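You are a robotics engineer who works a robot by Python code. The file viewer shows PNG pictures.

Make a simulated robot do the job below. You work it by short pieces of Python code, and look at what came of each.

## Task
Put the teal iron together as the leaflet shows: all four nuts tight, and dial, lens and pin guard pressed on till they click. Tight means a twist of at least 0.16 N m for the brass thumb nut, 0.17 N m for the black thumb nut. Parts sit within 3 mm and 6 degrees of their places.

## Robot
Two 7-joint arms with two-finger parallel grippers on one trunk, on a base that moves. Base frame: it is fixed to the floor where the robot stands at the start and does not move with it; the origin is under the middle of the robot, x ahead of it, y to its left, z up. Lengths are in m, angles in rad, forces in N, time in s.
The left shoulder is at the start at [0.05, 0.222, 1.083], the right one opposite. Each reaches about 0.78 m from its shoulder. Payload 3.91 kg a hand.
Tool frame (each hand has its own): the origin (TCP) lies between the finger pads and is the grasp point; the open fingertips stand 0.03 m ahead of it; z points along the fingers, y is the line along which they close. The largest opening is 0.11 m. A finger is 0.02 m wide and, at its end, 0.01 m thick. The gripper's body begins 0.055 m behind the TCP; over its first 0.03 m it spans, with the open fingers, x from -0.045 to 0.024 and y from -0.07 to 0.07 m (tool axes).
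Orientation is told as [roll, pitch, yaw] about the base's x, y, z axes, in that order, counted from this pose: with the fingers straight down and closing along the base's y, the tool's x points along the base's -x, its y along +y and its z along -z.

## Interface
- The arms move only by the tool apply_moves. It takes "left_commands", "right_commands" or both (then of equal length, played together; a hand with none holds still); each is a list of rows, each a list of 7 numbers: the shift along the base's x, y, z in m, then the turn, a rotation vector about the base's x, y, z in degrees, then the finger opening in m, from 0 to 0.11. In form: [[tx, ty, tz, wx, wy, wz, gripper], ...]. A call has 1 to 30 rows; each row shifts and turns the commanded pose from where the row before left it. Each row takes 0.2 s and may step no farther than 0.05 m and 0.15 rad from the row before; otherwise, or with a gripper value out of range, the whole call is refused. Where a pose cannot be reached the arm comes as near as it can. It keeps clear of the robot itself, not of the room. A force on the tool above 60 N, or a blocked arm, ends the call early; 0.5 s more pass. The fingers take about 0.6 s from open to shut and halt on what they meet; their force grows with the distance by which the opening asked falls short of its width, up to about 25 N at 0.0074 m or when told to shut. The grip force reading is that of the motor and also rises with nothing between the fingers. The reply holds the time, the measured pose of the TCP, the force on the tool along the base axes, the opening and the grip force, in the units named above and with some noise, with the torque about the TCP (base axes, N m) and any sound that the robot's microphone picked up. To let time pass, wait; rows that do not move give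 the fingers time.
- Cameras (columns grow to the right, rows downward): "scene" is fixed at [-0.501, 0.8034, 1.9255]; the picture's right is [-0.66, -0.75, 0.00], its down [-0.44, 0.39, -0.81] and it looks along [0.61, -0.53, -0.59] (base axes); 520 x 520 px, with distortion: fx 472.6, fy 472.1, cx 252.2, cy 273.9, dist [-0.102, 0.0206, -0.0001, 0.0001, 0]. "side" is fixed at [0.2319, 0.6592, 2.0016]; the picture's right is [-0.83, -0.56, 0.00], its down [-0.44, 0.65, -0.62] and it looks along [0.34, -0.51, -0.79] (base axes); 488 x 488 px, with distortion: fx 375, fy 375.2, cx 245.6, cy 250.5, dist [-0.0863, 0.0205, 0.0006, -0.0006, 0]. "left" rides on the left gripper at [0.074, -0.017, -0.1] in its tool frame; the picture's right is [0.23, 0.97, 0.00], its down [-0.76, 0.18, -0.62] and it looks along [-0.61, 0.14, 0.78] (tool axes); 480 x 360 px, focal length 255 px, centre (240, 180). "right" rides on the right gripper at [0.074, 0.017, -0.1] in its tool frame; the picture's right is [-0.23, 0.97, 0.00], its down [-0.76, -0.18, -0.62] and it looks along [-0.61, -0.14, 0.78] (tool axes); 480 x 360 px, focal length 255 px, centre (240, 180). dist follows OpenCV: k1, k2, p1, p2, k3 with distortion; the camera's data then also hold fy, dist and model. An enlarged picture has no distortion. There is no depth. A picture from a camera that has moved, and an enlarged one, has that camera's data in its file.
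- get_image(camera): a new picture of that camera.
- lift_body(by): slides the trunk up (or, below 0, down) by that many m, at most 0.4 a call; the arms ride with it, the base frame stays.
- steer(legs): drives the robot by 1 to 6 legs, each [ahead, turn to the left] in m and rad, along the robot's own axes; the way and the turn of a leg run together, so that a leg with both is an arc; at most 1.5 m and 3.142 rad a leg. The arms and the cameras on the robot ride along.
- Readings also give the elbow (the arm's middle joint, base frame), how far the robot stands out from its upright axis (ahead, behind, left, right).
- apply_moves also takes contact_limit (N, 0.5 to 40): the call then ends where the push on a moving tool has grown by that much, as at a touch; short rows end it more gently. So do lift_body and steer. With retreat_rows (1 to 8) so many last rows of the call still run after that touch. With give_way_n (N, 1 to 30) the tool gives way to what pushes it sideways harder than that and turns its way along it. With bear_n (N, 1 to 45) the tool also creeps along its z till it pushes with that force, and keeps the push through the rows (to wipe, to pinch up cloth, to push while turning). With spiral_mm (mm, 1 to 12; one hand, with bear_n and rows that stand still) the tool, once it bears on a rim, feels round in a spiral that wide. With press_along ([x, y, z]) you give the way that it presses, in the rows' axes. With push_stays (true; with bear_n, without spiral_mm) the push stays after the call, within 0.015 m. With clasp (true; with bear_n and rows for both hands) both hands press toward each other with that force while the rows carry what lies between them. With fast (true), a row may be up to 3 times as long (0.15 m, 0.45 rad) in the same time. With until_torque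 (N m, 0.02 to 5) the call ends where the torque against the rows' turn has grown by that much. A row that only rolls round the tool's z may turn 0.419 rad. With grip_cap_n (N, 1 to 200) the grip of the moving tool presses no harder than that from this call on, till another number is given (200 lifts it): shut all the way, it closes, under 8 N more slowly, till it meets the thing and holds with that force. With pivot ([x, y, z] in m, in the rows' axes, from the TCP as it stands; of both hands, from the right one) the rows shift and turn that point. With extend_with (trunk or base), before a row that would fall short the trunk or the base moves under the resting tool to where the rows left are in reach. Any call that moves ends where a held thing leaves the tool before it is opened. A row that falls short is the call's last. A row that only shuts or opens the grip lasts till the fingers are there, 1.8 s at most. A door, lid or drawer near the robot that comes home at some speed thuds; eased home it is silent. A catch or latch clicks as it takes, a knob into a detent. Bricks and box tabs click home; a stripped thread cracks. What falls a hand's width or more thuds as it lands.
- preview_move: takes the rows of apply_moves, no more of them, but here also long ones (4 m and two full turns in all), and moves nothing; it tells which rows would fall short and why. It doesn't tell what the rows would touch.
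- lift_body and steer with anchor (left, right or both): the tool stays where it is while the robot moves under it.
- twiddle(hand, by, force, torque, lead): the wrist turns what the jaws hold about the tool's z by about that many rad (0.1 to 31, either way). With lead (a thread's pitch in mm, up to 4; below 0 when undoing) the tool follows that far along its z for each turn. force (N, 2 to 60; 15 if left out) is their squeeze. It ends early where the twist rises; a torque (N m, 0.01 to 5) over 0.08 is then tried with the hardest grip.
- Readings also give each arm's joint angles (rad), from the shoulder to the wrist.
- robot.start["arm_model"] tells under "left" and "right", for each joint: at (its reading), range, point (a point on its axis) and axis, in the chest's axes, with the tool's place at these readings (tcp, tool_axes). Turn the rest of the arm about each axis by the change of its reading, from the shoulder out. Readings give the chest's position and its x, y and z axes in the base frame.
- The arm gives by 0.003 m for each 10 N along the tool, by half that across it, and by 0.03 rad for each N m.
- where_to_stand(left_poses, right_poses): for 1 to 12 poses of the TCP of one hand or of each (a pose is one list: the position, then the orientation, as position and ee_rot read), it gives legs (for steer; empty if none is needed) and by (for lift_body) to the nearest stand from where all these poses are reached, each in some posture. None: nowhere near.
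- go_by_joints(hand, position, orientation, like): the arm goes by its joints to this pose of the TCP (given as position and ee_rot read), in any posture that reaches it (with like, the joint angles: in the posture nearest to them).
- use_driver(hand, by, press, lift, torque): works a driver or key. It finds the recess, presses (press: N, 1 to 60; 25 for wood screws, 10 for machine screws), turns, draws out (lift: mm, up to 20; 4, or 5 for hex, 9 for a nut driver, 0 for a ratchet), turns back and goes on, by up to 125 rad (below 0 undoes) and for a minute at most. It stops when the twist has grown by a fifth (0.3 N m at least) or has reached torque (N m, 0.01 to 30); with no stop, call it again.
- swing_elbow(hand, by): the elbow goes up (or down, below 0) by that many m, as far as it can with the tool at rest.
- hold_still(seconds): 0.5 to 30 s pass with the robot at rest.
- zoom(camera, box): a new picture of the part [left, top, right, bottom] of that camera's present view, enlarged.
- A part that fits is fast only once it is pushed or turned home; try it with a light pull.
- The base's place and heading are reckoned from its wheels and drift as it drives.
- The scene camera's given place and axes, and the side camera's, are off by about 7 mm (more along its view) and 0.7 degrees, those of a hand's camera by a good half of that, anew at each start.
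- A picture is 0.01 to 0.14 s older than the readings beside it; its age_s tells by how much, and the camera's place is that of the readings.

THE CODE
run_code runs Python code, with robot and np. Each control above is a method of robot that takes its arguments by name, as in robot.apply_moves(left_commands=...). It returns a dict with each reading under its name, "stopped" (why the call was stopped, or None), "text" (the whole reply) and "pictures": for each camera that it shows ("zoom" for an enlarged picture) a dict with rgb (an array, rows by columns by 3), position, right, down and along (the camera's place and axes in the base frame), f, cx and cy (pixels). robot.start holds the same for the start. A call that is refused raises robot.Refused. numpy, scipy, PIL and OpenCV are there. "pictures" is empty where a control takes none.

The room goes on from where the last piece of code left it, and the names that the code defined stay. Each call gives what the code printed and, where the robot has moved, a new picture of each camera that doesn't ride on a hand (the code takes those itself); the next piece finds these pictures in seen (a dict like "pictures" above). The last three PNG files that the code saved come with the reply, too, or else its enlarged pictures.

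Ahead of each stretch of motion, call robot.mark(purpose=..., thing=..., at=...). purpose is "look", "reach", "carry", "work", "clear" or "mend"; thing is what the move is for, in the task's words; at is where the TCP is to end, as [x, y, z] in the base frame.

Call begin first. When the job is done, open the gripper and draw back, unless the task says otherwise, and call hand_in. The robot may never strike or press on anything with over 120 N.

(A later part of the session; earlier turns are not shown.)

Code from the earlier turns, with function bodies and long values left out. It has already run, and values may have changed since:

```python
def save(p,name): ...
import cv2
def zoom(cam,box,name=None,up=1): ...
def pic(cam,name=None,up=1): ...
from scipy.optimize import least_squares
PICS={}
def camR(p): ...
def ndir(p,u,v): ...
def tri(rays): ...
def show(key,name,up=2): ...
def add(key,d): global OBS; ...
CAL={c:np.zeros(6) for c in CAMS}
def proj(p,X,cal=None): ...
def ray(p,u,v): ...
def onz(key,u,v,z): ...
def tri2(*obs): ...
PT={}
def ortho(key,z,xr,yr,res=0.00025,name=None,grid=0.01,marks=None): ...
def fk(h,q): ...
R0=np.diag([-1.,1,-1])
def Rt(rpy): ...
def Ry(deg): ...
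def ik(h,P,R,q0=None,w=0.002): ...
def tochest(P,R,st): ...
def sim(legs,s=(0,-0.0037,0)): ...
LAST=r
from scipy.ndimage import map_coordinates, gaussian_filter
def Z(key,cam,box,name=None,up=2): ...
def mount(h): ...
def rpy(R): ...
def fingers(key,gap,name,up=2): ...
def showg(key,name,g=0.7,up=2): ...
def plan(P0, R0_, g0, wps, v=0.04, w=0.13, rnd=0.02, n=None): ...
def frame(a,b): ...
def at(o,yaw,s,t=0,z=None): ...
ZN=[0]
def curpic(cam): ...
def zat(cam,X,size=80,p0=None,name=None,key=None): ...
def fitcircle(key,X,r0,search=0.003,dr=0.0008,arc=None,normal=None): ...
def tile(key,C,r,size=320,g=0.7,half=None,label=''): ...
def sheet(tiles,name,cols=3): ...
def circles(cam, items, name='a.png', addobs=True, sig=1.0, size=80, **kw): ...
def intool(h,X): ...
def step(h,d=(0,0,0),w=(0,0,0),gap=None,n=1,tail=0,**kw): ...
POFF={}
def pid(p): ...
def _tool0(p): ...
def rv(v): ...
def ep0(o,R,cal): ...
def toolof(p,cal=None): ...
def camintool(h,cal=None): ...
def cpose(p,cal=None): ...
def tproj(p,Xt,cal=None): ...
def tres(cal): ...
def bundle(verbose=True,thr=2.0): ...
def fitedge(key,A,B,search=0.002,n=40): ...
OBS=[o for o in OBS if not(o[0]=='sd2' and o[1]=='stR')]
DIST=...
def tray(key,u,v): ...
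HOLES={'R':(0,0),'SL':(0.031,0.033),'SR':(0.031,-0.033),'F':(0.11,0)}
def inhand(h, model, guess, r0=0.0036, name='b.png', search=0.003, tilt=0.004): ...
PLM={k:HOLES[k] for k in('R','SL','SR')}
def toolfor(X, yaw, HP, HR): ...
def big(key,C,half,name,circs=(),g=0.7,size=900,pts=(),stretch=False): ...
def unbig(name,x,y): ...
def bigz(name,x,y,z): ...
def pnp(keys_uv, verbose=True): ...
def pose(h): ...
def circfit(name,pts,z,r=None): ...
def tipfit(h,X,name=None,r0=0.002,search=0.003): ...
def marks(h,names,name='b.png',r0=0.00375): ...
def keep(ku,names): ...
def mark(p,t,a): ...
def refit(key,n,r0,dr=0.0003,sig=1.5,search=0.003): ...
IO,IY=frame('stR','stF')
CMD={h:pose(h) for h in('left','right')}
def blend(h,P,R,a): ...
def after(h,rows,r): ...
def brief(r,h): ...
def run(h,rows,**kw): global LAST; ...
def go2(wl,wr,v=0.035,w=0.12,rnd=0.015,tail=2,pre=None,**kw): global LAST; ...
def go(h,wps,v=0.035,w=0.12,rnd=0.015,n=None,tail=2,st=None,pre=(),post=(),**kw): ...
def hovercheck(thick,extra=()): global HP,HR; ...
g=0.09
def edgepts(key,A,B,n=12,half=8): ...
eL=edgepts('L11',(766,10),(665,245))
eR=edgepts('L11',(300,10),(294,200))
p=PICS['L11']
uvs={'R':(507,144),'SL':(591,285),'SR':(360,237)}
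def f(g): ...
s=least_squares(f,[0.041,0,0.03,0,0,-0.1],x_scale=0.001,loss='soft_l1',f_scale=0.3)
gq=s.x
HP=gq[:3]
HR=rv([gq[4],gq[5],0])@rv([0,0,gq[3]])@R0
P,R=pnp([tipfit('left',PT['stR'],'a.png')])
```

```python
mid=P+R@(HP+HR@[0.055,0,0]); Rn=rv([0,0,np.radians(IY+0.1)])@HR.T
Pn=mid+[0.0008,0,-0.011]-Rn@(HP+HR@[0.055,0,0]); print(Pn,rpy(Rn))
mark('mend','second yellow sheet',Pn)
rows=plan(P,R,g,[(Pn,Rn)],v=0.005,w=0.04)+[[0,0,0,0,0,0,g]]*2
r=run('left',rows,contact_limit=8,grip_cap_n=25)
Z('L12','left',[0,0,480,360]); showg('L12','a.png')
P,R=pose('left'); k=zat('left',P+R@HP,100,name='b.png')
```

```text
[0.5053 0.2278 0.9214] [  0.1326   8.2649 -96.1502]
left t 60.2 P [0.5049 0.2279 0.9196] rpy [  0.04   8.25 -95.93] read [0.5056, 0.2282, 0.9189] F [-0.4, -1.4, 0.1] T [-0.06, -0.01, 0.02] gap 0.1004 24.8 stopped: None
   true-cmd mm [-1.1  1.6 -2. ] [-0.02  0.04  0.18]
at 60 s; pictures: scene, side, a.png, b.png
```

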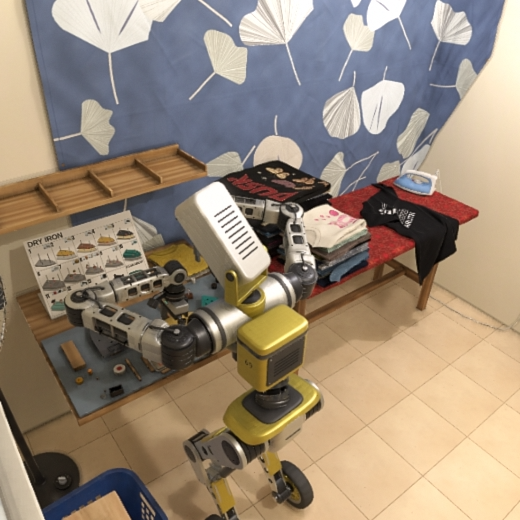

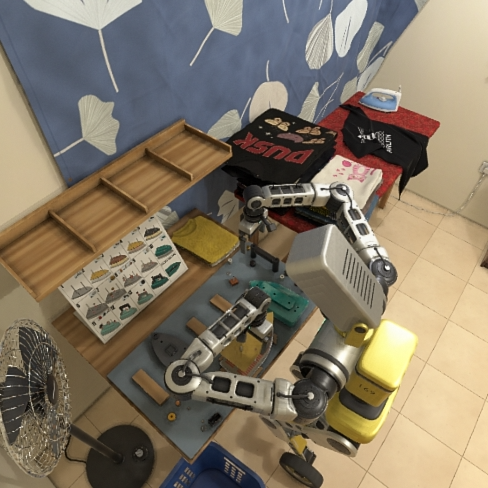

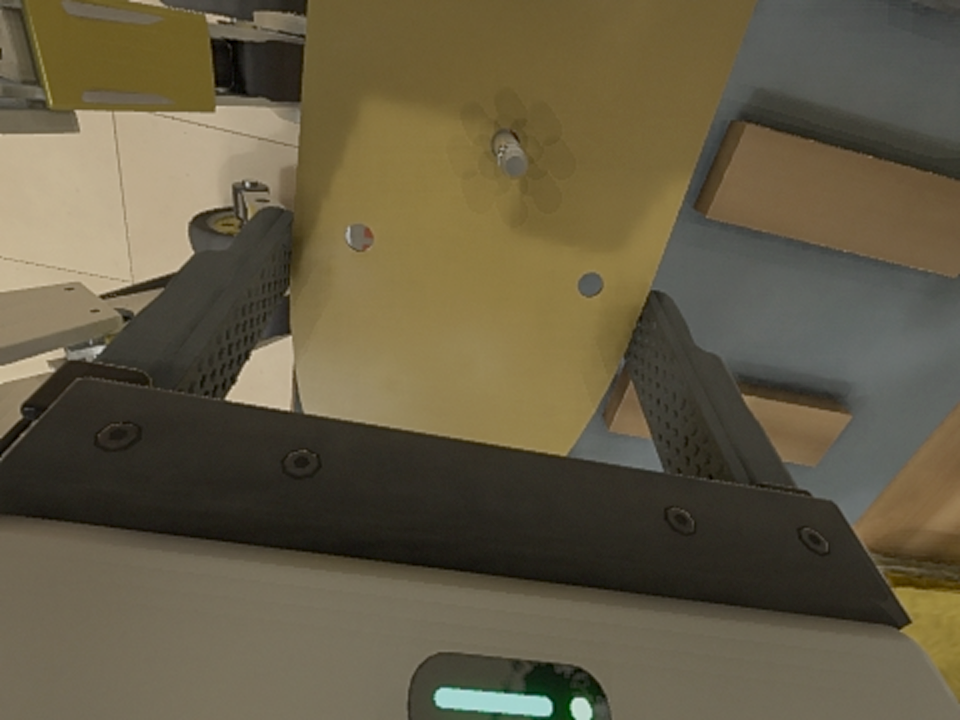

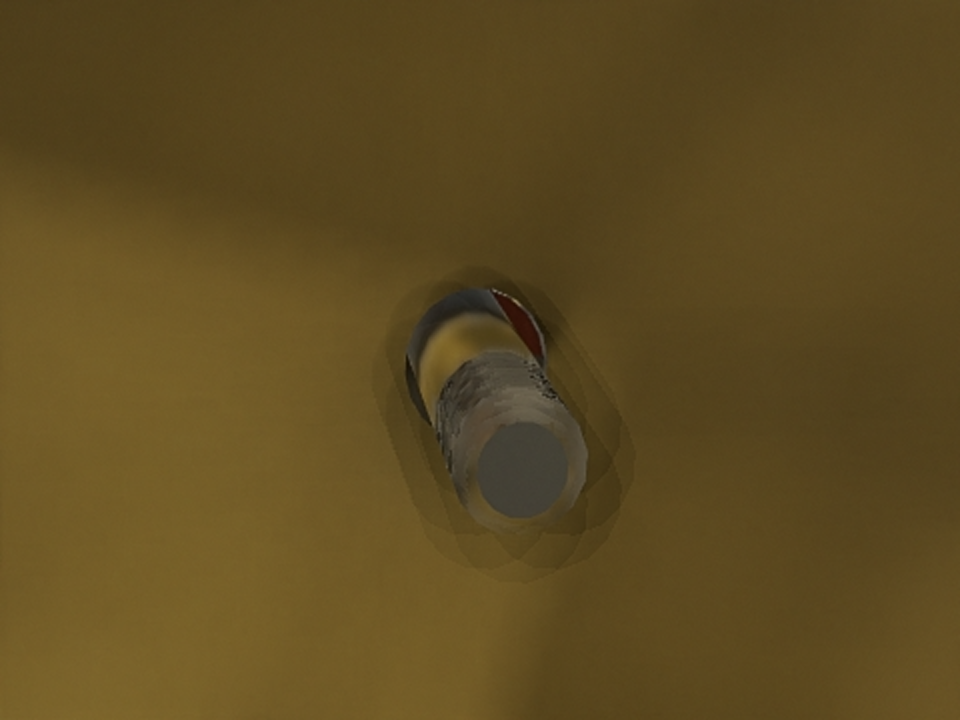

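```python
def still(h,s=1.5):
    global LAST
    r=robot.hold_still(seconds=s); LAST=r; print([l for l in r['text'].split('\n') if l.startswith(h+'_force') or l.startswith(h+'_torque') or 'mean' in l]); return r
still('left')
def sheetpose(key,uvs,eL,eR,g0):
    p=PICS[key]
    def f(g):
        Rm=rv([g[4],g[5],0])@rv([0,0,g[3]])@R0; r=[(tproj(PICS[k],g[:3]+Rm@np.array([*HOLES[n],0]))[0]-np.array(uv))/sg for n,(k,uv,sg) in uvs.items()]
        for e,t in((eL,0.05),(eR,-0.05)):
            a,b=tproj(p,np.array([g[:3]+Rm@[s_,t,0] for s_ in(-0.03,0.03)])); d=(b-a)/np.linalg.norm(b-a); r.append(((e-a)@np.array([-d[1],d[0]]))/0.3)
        return np.concatenate(r)
    s=least_squares(f,g0,x_scale=0.001,loss='cauchy'); print(s.x[:3]*1000,np.degrees(s.x[3:]),np.round(s.fun,1)); gq=s.x
    return gq[:3],rv([gq[4],gq[5],0])@rv([0,0,gq[3]])@R0
HP,HR=sheetpose('L12',{'R':(k,(476.5/2,363/2),1.0),'SL':('L12',(590.5/2,284.5/2),0.4),'SR':('L12',(359.5/2,237.5/2),0.4)},edgepts('L12',(753,10),(660,260)),edgepts('L12',(305,10),(294,200)),gq)
P,R=pnp([tipfit('left',PT['stR'],'a.png')]); print(P,rpy(R))
print('hole R',(P+R@HP-PT['stR'])*1000,'hole F',(P+R@(HP+HR@[0.11,0,0])-PT['stF'])*1000)
Z('s1','side',[235,310,295,370],'b.png')
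```

```text
['left_force: [-0.7, -2.0, 1.0]', 'left_mean force: [-0.19, -2.39, -0.19]', 'left_torque: [-0.02, 0.01, 0.01]', 'right_mean force: [-0.2, 0.1, -0.05]']
[40.4559 -0.4995 29.7721] [ -0.7699  -0.1327 -13.6009] [-0.  -0.5  1.7  1.1 -1.2  0.6  0.1 -0.3  0.6  0.4 -0.2 -0.  -0.  -0.  -0.3 -0.2 -0.3  0.  -0.2 -0.6  0.6  0.   1.2  0.2  0.1 -0.9  0.2 -0.5  0.   1.3]
tip [0.509  0.2715 0.923 ] r 1.96 score 4.5
pose offset [ 0.88 -0.74  0.23  0.1   0.02 -0.34] res [0.2 0.2]
[0.5057 0.2273 0.9197] [  0.0177   8.2786 -95.9693]
hole R [ -0.1561   0.7545 -26.8695] hole F [  0.7531   1.1449 -16.662 ]
at 62 s; pictures: scene, side, a.png, b.png
```

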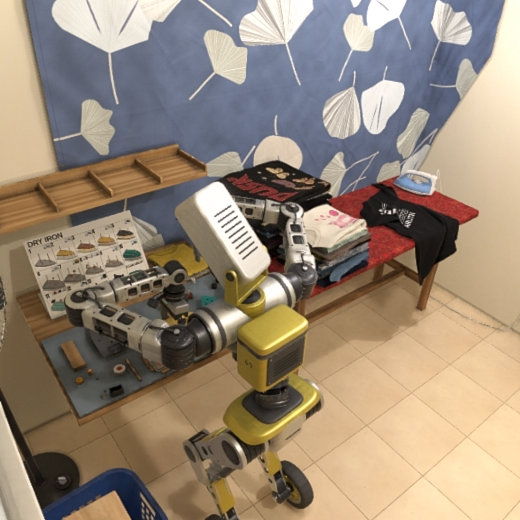

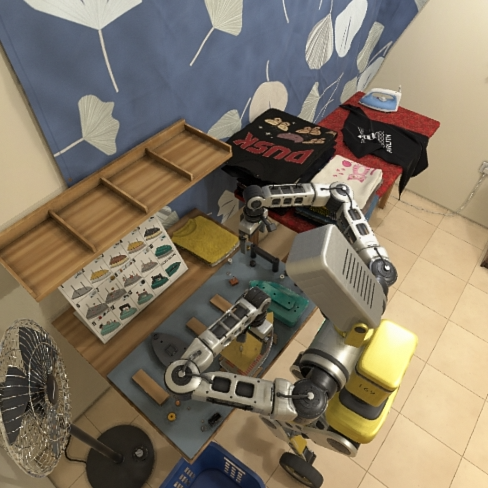

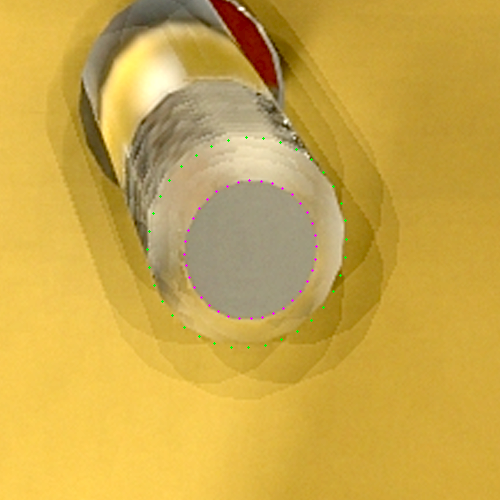

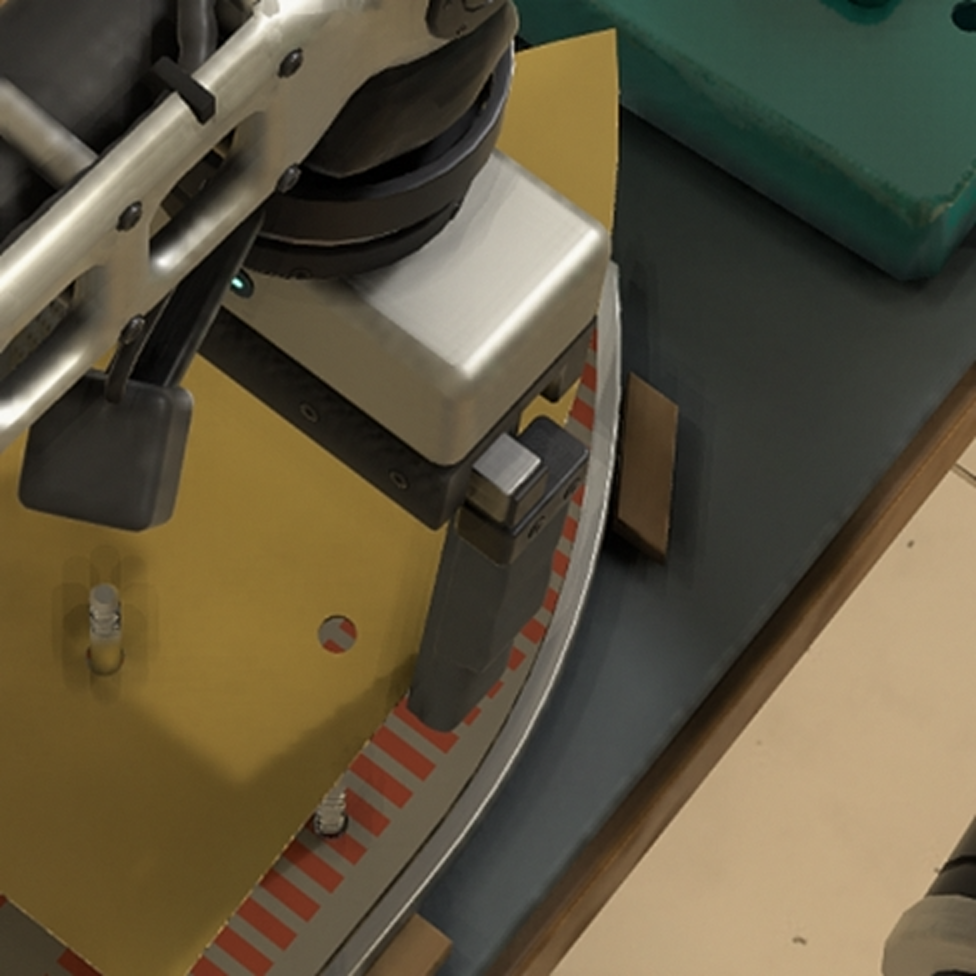

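```python
rows=[[-0.0002,-0.0011,0,0,0,-0.25,g],[0,0,0,0,0,0,g],[0,0,-0.005,0,0,0,g],[0,0,-0.005,0,0,0,g],[0,0,-0.005,0,0,0,g]]+[[0,0,0,0,0,0,g]]*4
r=run('left',rows,contact_limit=6)
Z('L13','left',[0,0,480,360]); showg('L13','a.png')
P,R=pose('left'); k=zat('left',P+R@HP,100,name='b.png')
```

```text
left t 63.7 P [0.5054 0.2267 0.9051] rpy [  0.04   8.29 -96.1 ] read [0.5062, 0.2268, 0.9046] F [-0.4, -0.6, 0.3] T [0.0, -0.01, 0.01] gap 0.1004 24.7 stopped: None
   true-cmd mm [-0.1  1.1 -1. ] [0.02 0.03 0.21]
at 64 s; pictures: scene, side, a.png, b.png
```

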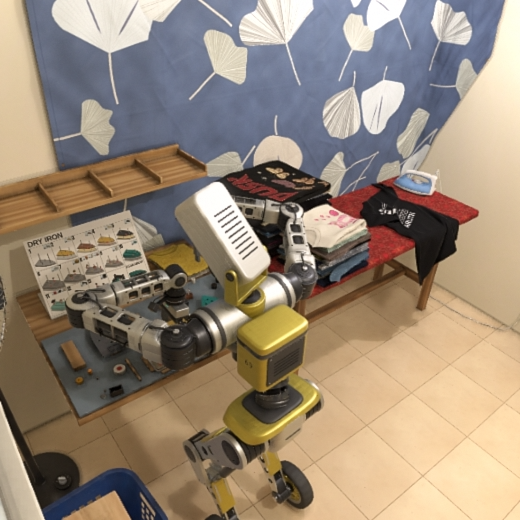

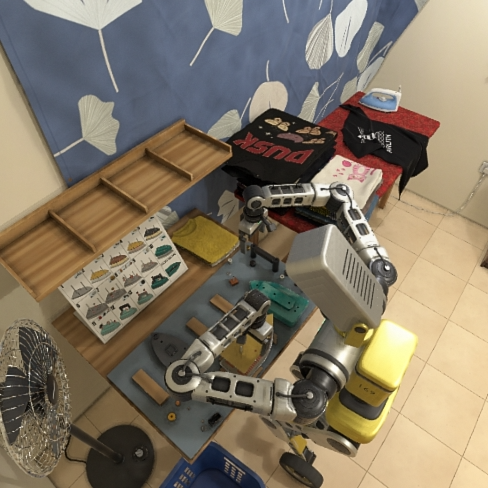

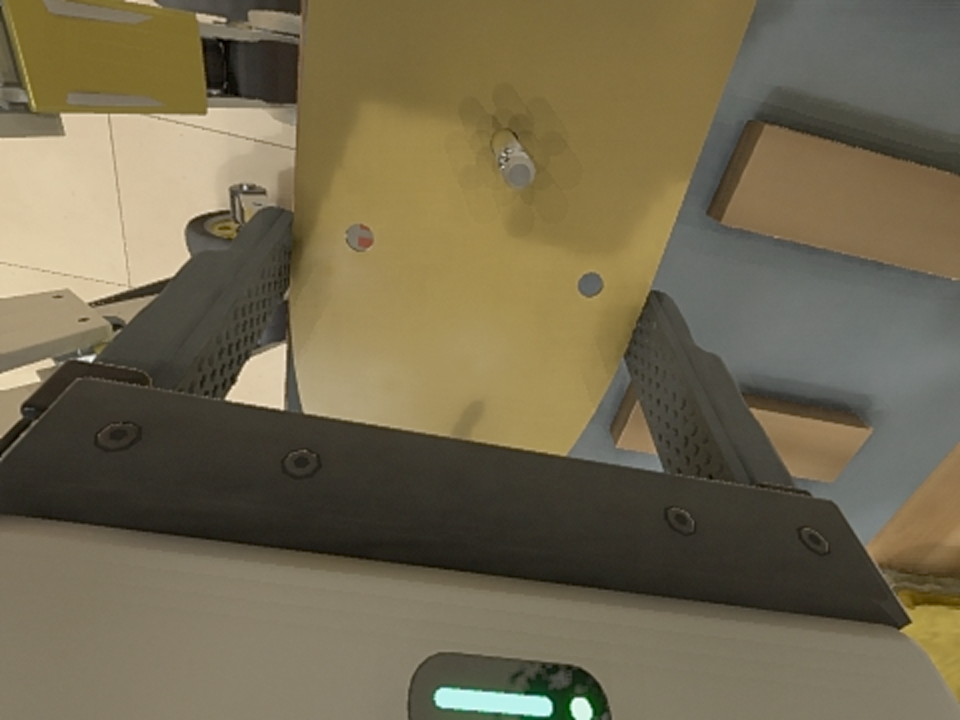

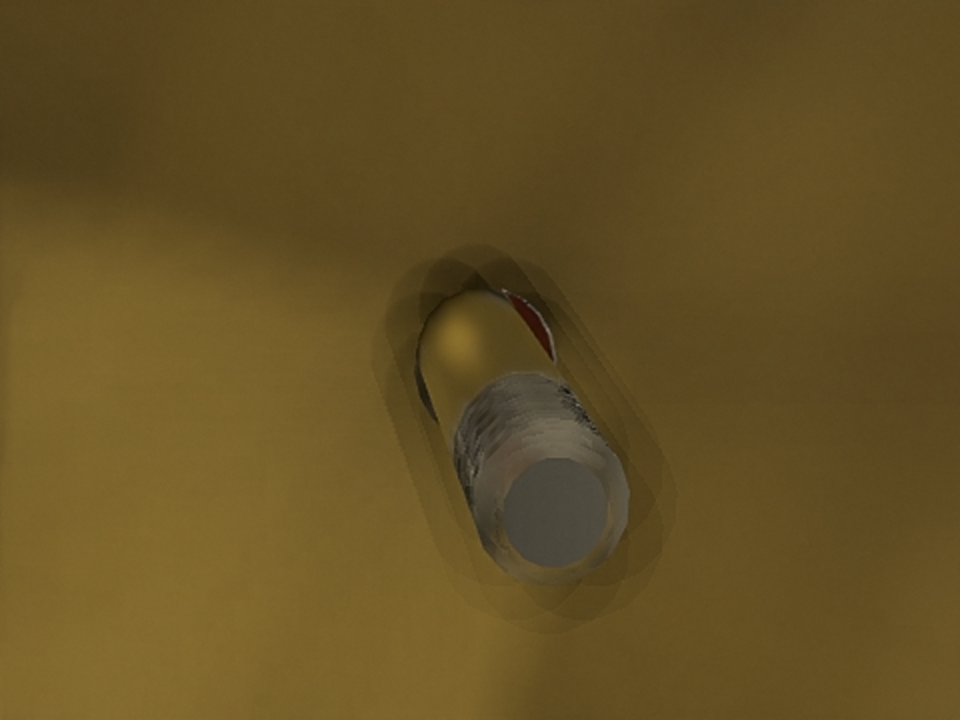

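```python
mark('carry','second yellow sheet',[0.5055,0.2267,0.833])
rows=[[0,0,-0.01,0,0,0,g]]*4+[[0,0,-0.004,0,0,0,g]]*6+[[0,0,-0.002,0,0,0,g]]*5
r=run('left',rows,contact_limit=5)
Z('L14','left',[0,0,480,360]); showg('L14','a.png')
```

```text
left t 67.9 P [0.5034 0.2251 0.8375] rpy [  0.22   8.28 -96.09] read [0.5038, 0.2271, 0.8378] F [-0.2, -0.8, 1.7] T [0.0, -0.07, 0.0] gap 0.1004 24.5 stopped: stopped in row 14 (left hand): the force on the tool changed by as much as was asked; the commanded pose now lies on the row's line, as far along as the tool got
at 68 s; pictures: scene, side, a.png
```

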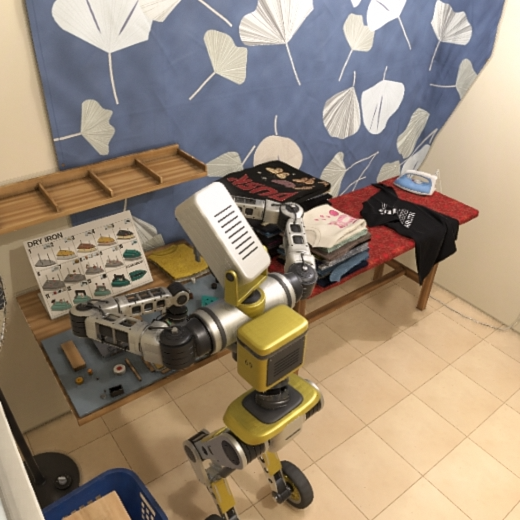

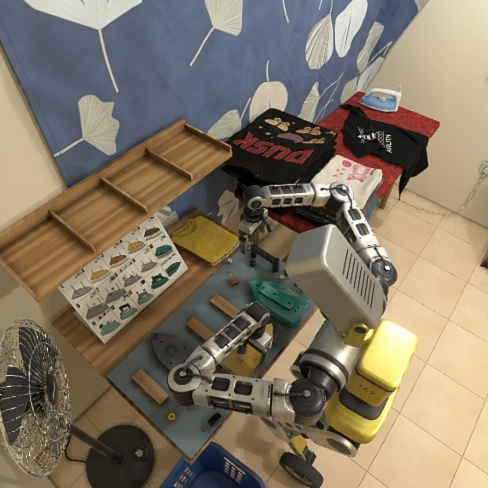

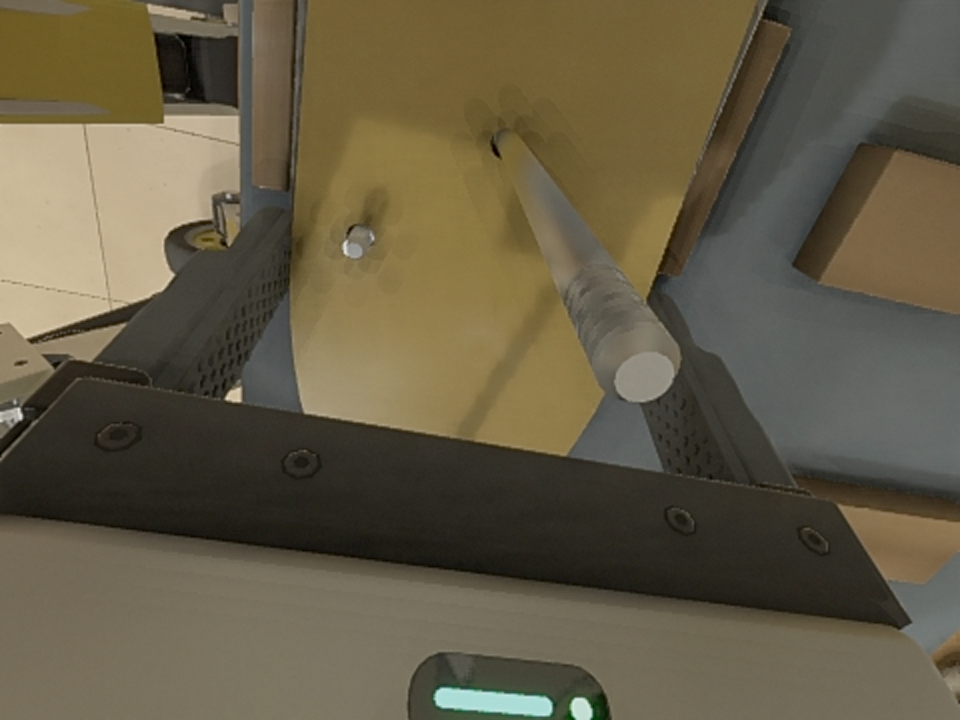

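```python
P,R=CMD['left']
mark('clear','second yellow sheet',P+[0,0,0.13])
r=run('left',[[0.001,0,0.001,0,0,0,0.11],[0,0,0,0,0,0,0.11],[0,0,0,0,0,0,0.11]])
Z('L15','left',[0,0,480,360]); showg('L15','a.png'); Z('s1','side',[215,315,285,385],'b.png')
```

```text
left t 68.6 P [0.5071 0.2278 0.8386] rpy [  0.23   8.18 -96.07] read [0.5048, 0.228, 0.8377] F [0.0, 0.6, -0.5] T [-0.03, -0.04, -0.01] gap 0.1102 0.1 stopped: None
   true-cmd mm [2.7 2.7 0.1] [-0.1   0.01  0.01]
at 69 s; pictures: scene, side, a.png, b.png
```

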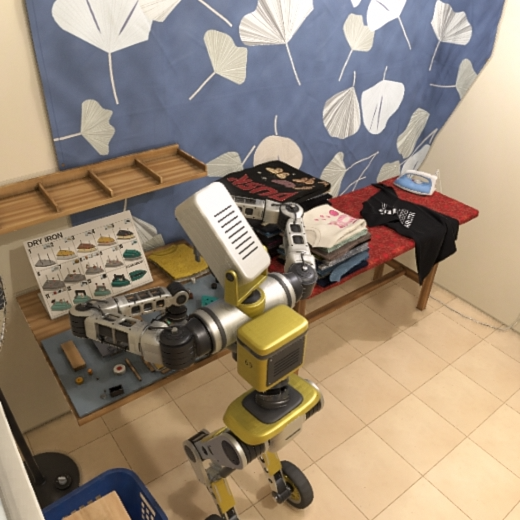

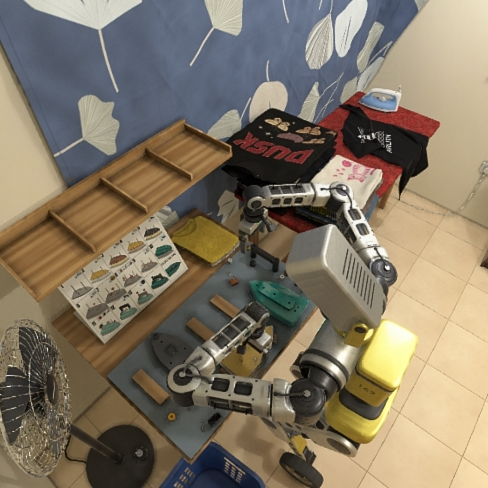

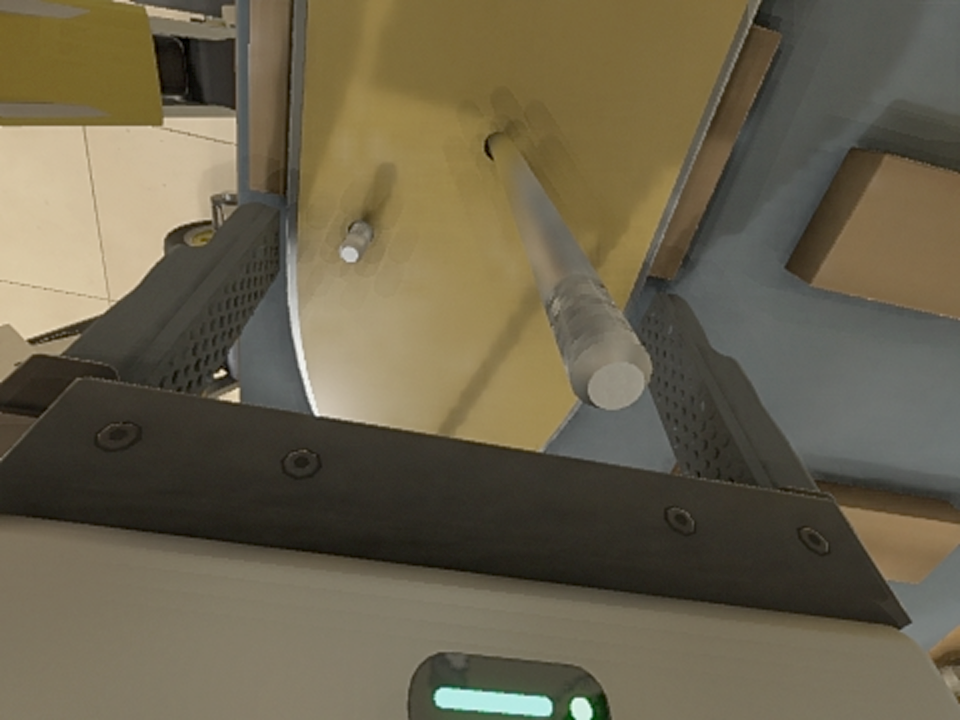

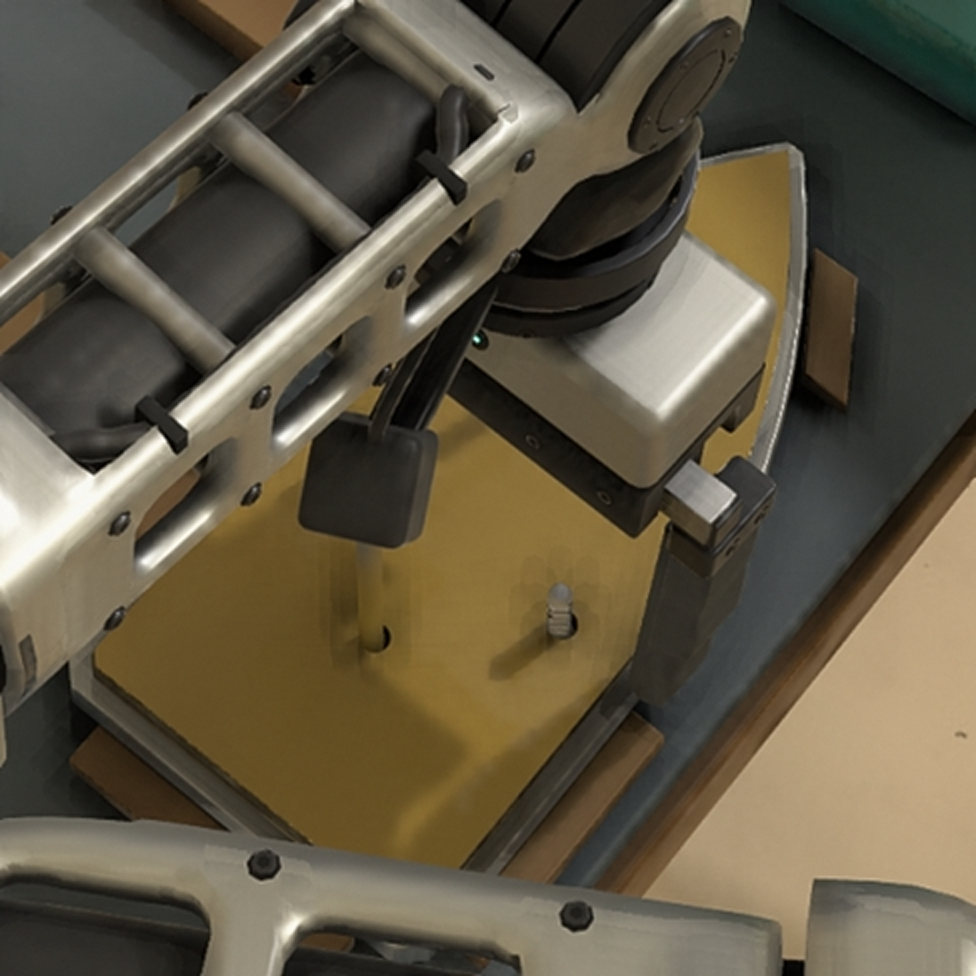

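```python
CMD['left']=(np.array([0.506,0.2275,0.8385]),CMD['left'][1]); P,R=CMD['left']
o,yaw=frame('pl_R','pl_F'); G=at(o,yaw,0.042,0,0.8337); print(G,yaw,PT['pl_F'],PT['pl_R'])
mark('reach','dark pressure plate',G)
r=go('left',[(P+[0,0.001,0.05],Ry(-96)),(P+[0,0.001,0.13],Ry(-96)),([0.58,0.28,0.975],Ry(-62)),(G+[-0.01,-0.005,0.08],Ry(yaw)),(G+[0,0,0.024],Ry(yaw))],tail=3)
ku=marks('left',['pl_R','pl_SL','pl_SR','pl_F'],'b.png'); keep(ku,['pl_R','pl_SL','pl_SR','pl_F'])
P,R=pnp(ku); print(P,rpy(R),'err',(P-G-[0,0,0.024])*1000)
Z('L16','left',[0,0,480,360]); showg('L16','a.png'); Z('s1','side',[212,315,292,395],'c.png')
```

```text
[0.7063 0.3744 0.8337] -5.570062658857957 [0.774  0.3678 0.8157] [0.6645 0.3785 0.8157]
left t 73.6 P [0.7079 0.372  0.8596] rpy [-0.13 -0.08 -5.76] read [0.7062, 0.3722, 0.859] F [-0.5, -1.1, 1.1] T [0.03, -0.03, -0.01] gap 0.1102 0.0 stopped: None
   true-cmd mm [ 1.6 -2.4  1.9] [-0.13 -0.07 -0.19]
pl_R [0.6656 0.3785 0.8157] d mm [ 1.09 -0.01] dia 7.52 score 7.7 z80
pl_SL [0.6999 0.4084 0.8157] d mm [1.27 0.1 ] dia 7.54 score 7.0 z81
pl_SR [0.6932 0.3425 0.8159] d mm [ 1.26 -0.03] dia 7.51 score 6.6 z82
pl_F [0.7758 0.3676 0.8157] d mm [ 1.82 -0.16] dia 7.51 score 7.4 z83
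pose offset [-0.94  0.05 -0.61  0.13  1.04  0.36] res [ 0.2  0.3  0.2  0.1 -0.7 -0.3  0.6 -0.6]
[0.7069 0.372  0.859 ] [-0.1239 -0.0206 -5.739 ] err [ 0.6343 -2.3934  1.2612]
at 74 s; pictures: scene, side, b.png, a.png, c.png
```

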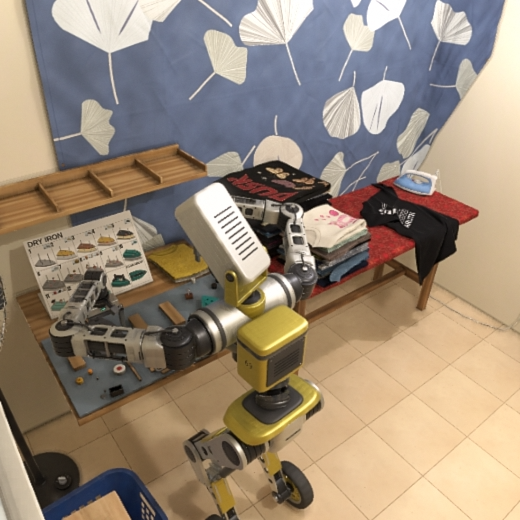

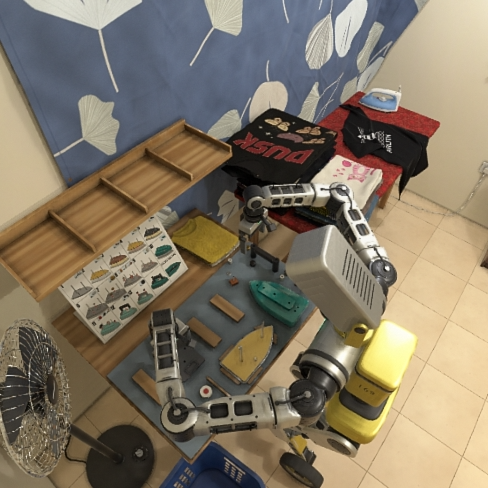

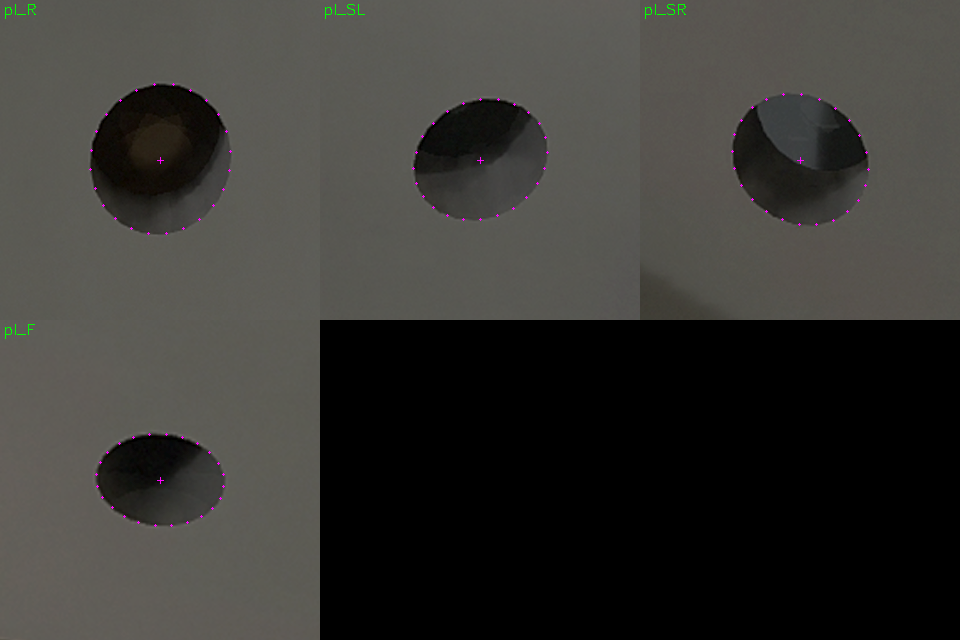

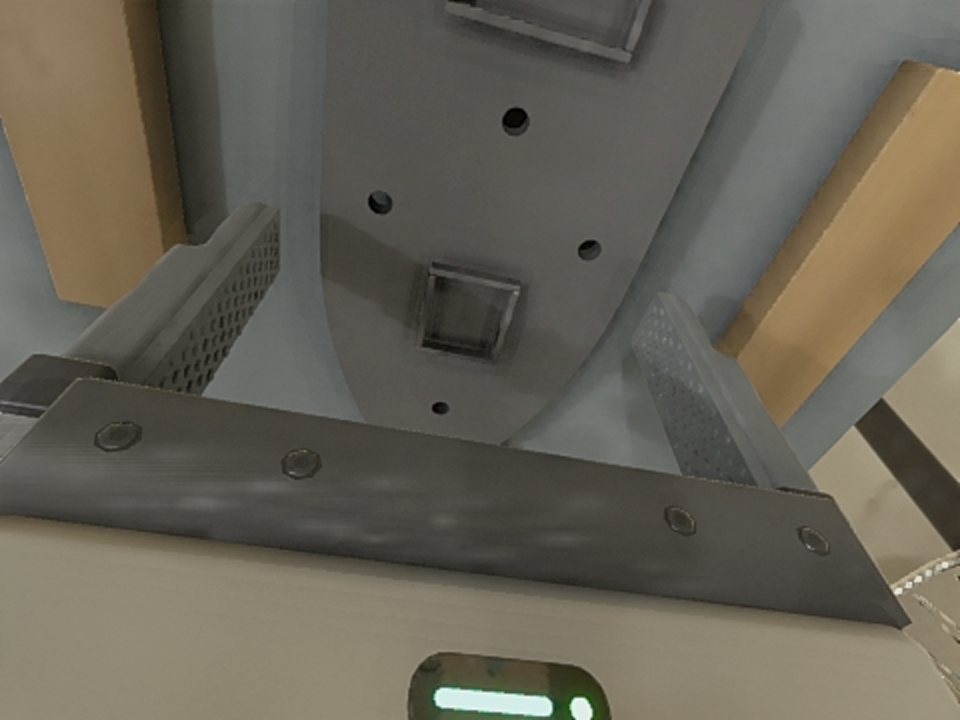

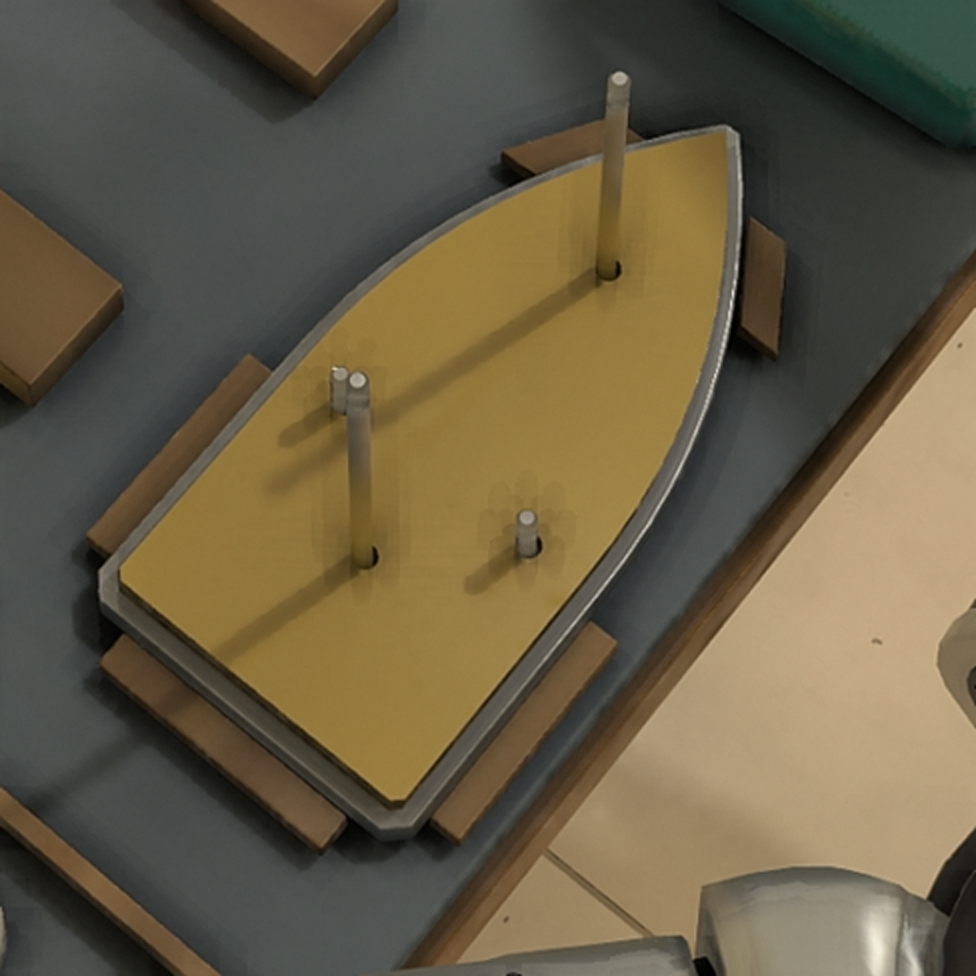

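```python
ST=['stF','stR','stSfar','stSnear']
def tmatch(k0,k1,X,half=9):
    a=cv2.cvtColor(PICS[k0]['rgb'].astype('uint8'),cv2.COLOR_RGB2GRAY).astype('float32'); b=cv2.cvtColor(PICS[k1]['rgb'].astype('uint8'),cv2.COLOR_RGB2GRAY).astype('float32')
    return None
def sidetips(names=ST,name='b.png'):
    p0=curpic('side'); Z('stmp','side',[212,315,292,395]); ZN[0]+=1; key='z%d'%ZN[0]; PICS[key]=PICS['stmp']; out={}; tiles=[]
    for n in names:
        C,r_,s=fitcircle(key,PT[n],0.0021,search=0.002,dr=0.0001); out[n]=C; tiles.append(tile(key,C,r_,label=n,size=240)); print(n,np.round((C-PT[n])*1000,2),round(s,1))
    sheet(tiles,name,4); return key,out
for n in ST:
    C,r_,s=fitcircle('sdi',PT[n],0.0021,search=0.002,dr=0.0001); print('old',n,np.round((C-PT[n])*1000,2),round(s,1))
key,out=sidetips()
OBS0=list(OBS); CAL0={k:v.copy() for k,v in CAL.items()}; PT0={k:v.copy() for k,v in PT.items()}; POFF0=dict(POFF)
late=[o for o in OBS if o[1] in ST and o[0].startswith('z')]; print(late)
OBS=[(o[0],o[1]+'2',o[2],o[3]) if o in late else o for o in OBS]
for n in ST: u,v=proj(PICS[key],out[n])[0]; OBS.append((key,n+'2',u,v)); PT[n+'2']=out[n].copy()
DIST+=[('stSfar2','stSnear2',lambda a,b:[(np.linalg.norm(a-b)-0.066)/0.0001,(a[2]-b[2])/0.0001])]+[(n,n+'2',lambda a,b:[(a[2]-b[2])/0.00005]) for n in ST]
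bundle()
for n in ST: print(n,PT[n],PT[n+'2'])
```

```text
old stF [-0.05 -0.09  0.  ] 9.0
old stR [-0.07 -0.    0.  ] 9.0
old stSfar [0.09 0.36 0.  ] 6.1
old stSnear [-0.14  0.37  0.  ] 7.9
stF [ 0.79 -1.14  0.  ] 10.8
stR [ 0.27 -0.91  0.  ] 10.0
stSfar [ 0.71 -0.73  0.  ] 7.8
stSnear [ 0.31 -0.79  0.  ] 8.5
[('z39', 'stSfar', np.float64(220.01133623278514), np.float64(211.70898232154522)), ('z40', 'stSnear', np.float64(223.05475185747758), np.float64(218.2886473228184)), ('z35', 'stR', np.float64(235.62592813334714), np.float64(213.3607993022913)), ('z42', 'stSfar', np.float64(237.76944764279693), np.float64(206.28005912397558)), ('z43', 'stSnear', np.float64(232.74914222406306), np.float64(213.1770063786269)), ('z45', 'stR', np.float64(231.19000477943408), np.float64(252.58901042606567))]
scene [-0.32 -5.25 -1.21  5.6  19.63 -2.13] sd [3.16 3.17 1.63 1.84 1.98 1.63]
side [-0.65  1.99  0.11  6.53 -0.43  3.41] sd [2.32 2.19 1.32 1.66 1.88 1.69]
left [ 2.27  1.51 -3.9  -2.99  3.46 -5.69] sd [0.23 0.34 0.77 1.54 1.39 1.25]
right [-4.1   1.98  0.67 -5.55  1.63  4.63] sd [0.23 0.36 0.78 1.85 1.52 1.26]
T0 [-1.7562  2.8143 -1.614 ] TP [  9.4656  30.0434   0.632   23.4698 -63.9599  25.1329  45.8032] tool res 1.6
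side [] rms 0.58  []
scene [] rms 0.57  []
left [0.36  0.185 1.222] rms 0.60 [-0.4 -0.3 -0.1  0.6  0.7 -0.5] []
right [ 0.319 -0.071  1.214] rms 0.80 [0.3 0.3 0.4 1.2 1.2 0.1] []
left [0.57  0.319 1.222] rms 0.63 [ 0.1 -0.5  0.3 -1.2 -0.8  1. ] []
right [0.524 0.062 1.214] rms 0.60 [ 0.4 -0.   0.1 -1.  -2.   0.1] []
left [0.61  0.242 0.985] rms 0.26 [-0.4  0.3  0.3 -0.3  0.1 -0.4] []
left [0.612 0.248 0.932] rms 0.46 [ 0.4 -0.  -0.6  0.3 -0.6  0.1] []
left [0.611 0.245 0.931] rms 0.09 [-0.1 -0.2  0.5  0.3  0.1 -0.7] []
left [0.495 0.302 0.932] rms 0.26 [ 1.1  0.5 -0.  -0.4 -1.   0.1] []
left [0.497 0.307 1.055] rms 0.38 [ 0.   0.  -0.1  0.2  0.3 -0.3] []
left [0.496 0.302 1.047] rms 0.25 [-0.1  0.2 -0.6  1.   1.4  0.2] []
left [0.496 0.302 0.933] rms 0.32 [-0.1 -0.2 -0.  -0.5 -2.6 -0.4] []
left [0.597 0.117 0.956] rms 0.21 [-0.8  0.1  0.2  0.1  0.  -0.3] []
right [ 0.616 -0.058  1.09 ] rms 0.49 [ 0.3 -0.3 -0.1 -0.3 -0.1 -0.4] []
left [0.632 0.362 0.96 ] rms 0.24 [-0.8  0.2 -0.5  0.1  0.6  0. ] []
stF [0.4991 0.1619 0.923 ] [0.4999 0.1601 0.923 ]
stR [0.51   0.2713 0.923 ] [0.5104 0.2705 0.923 ]
stSfar [0.54   0.2372 0.8269] [0.5404 0.2363 0.8269]
stSnear [0.4744 0.2439 0.8269] [0.4747 0.2428 0.8269]
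at 74 s; pictures: b.png
```

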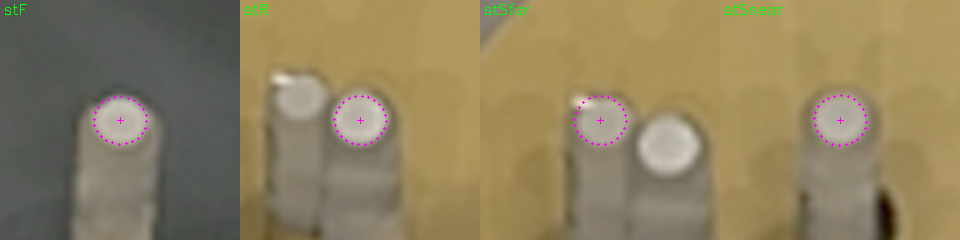

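```python
OBS=[(o[0],o[1]+'_0',o[2],o[3]) if o[1] in ST else o for o in OBS]
DIST=[((a+'_0' if a in ST else a),(b+'_0' if b in ST else b),f) for a,b,f in DIST]
for n in ST: PT[n+'_0']=PT[n].copy()
ZL,ZS=0.923,0.8269
def setiron(o,yaw):
    global IO,IY
    IO=np.array([o[0],o[1],ZL]); IY=yaw
    PT['stR']=at(IO,IY,0,0,ZL);PT['stF']=at(IO,IY,0.11,0,ZL);PT['stSfar']=at(IO,IY,0.031,0.033,ZS);PT['stSnear']=at(IO,IY,0.031,-0.033,ZS)
def fitiron(d):
    M={'stR':(0,0),'stF':(0.11,0),'stSfar':(0.031,0.033),'stSnear':(0.031,-0.033)}
    s=least_squares(lambda x:np.concatenate([(at([x[0],x[1],0],x[2],*M[n])[:2]-d[n][:2])*1000 for n in d]),[IO[0],IO[1],IY]); print('iron',s.x,'res',np.round(s.fun,2)); setiron(s.x[:2],s.x[2])
fitiron({n:PT[n+'2'] for n in ST})
o,yaw=frame('pl_R','pl_F'); G=at(o,yaw,0.042,0,0.8337)
P,R=toolof(PICS['z80']); blend('left',P,R,0.7)
r=go('left',[(G+[0,0,0.013],Ry(yaw)),(G,)],v=0.012,tail=1,post=[[0,0,0,0,0,0,0.085]]*2)
HP,HR=inhand('left',PLM,(0.042,0,0.018,0),r0=0.00375)
assert 0.097<r['left_finger_gap']<0.103
Pt,Rt_=toolfor([IO[0],IO[1],IO[2]+0.012],IY,HP,HR)
mark('carry','dark pressure plate',[Pt[0],Pt[1],0.834])
P,R=CMD['left']; r=go('left',[(P+[0,0,0.03],R)],v=0.012,tail=3)
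HP,HR=inhand('left',PLM,(0.042,0,0.018,0),r0=0.00375,tilt=0.03)
Z('L17','left',[0,0,480,360]); showg('L17','a.png')
```

```text
iron [  0.5105   0.2702 -95.4833] res [ 0.04  0.63  0.07 -0.31 -0.07 -0.09 -0.04 -0.24]
left t 75.4 P [0.7072 0.3749 0.8333] rpy [-0.13  0.06 -5.84] read [0.7066, 0.3758, 0.8331] F [1.3, 1.0, 0.2] T [0.03, 0.0, 0.04] gap 0.1008 24.5 stopped: None
   true-cmd mm [ 0.9  0.3 -0.4] [-0.12  0.07 -0.19]
in hand [42.49  0.06 17.07] psi/tilt deg [-0.04 -0.08 -0.02] res [ 0.3  0.1 -0.1 -0.3 -0.2  0.1 -0.4 -0.1]
left t 76.9 P [0.7072 0.3749 0.8631] rpy [-0.26 -0.06 -5.88] read [0.7056, 0.3753, 0.8629] F [-0.5, 0.2, -6.4] T [-0.02, -0.08, -0.03] gap 0.1008 25.2 stopped: None
   true-cmd mm [ 0.6  0.2 -0.5] [-0.24 -0.05 -0.18]
in hand [41.92  1.26 18.41] psi/tilt deg [ 2.85  5.42 -5.38] res [-0.2  1.3  1.  -0.7 -0.6 -0.9  3.2 -3.1]
at 77 s; pictures: scene, side, b.png, a.png
```

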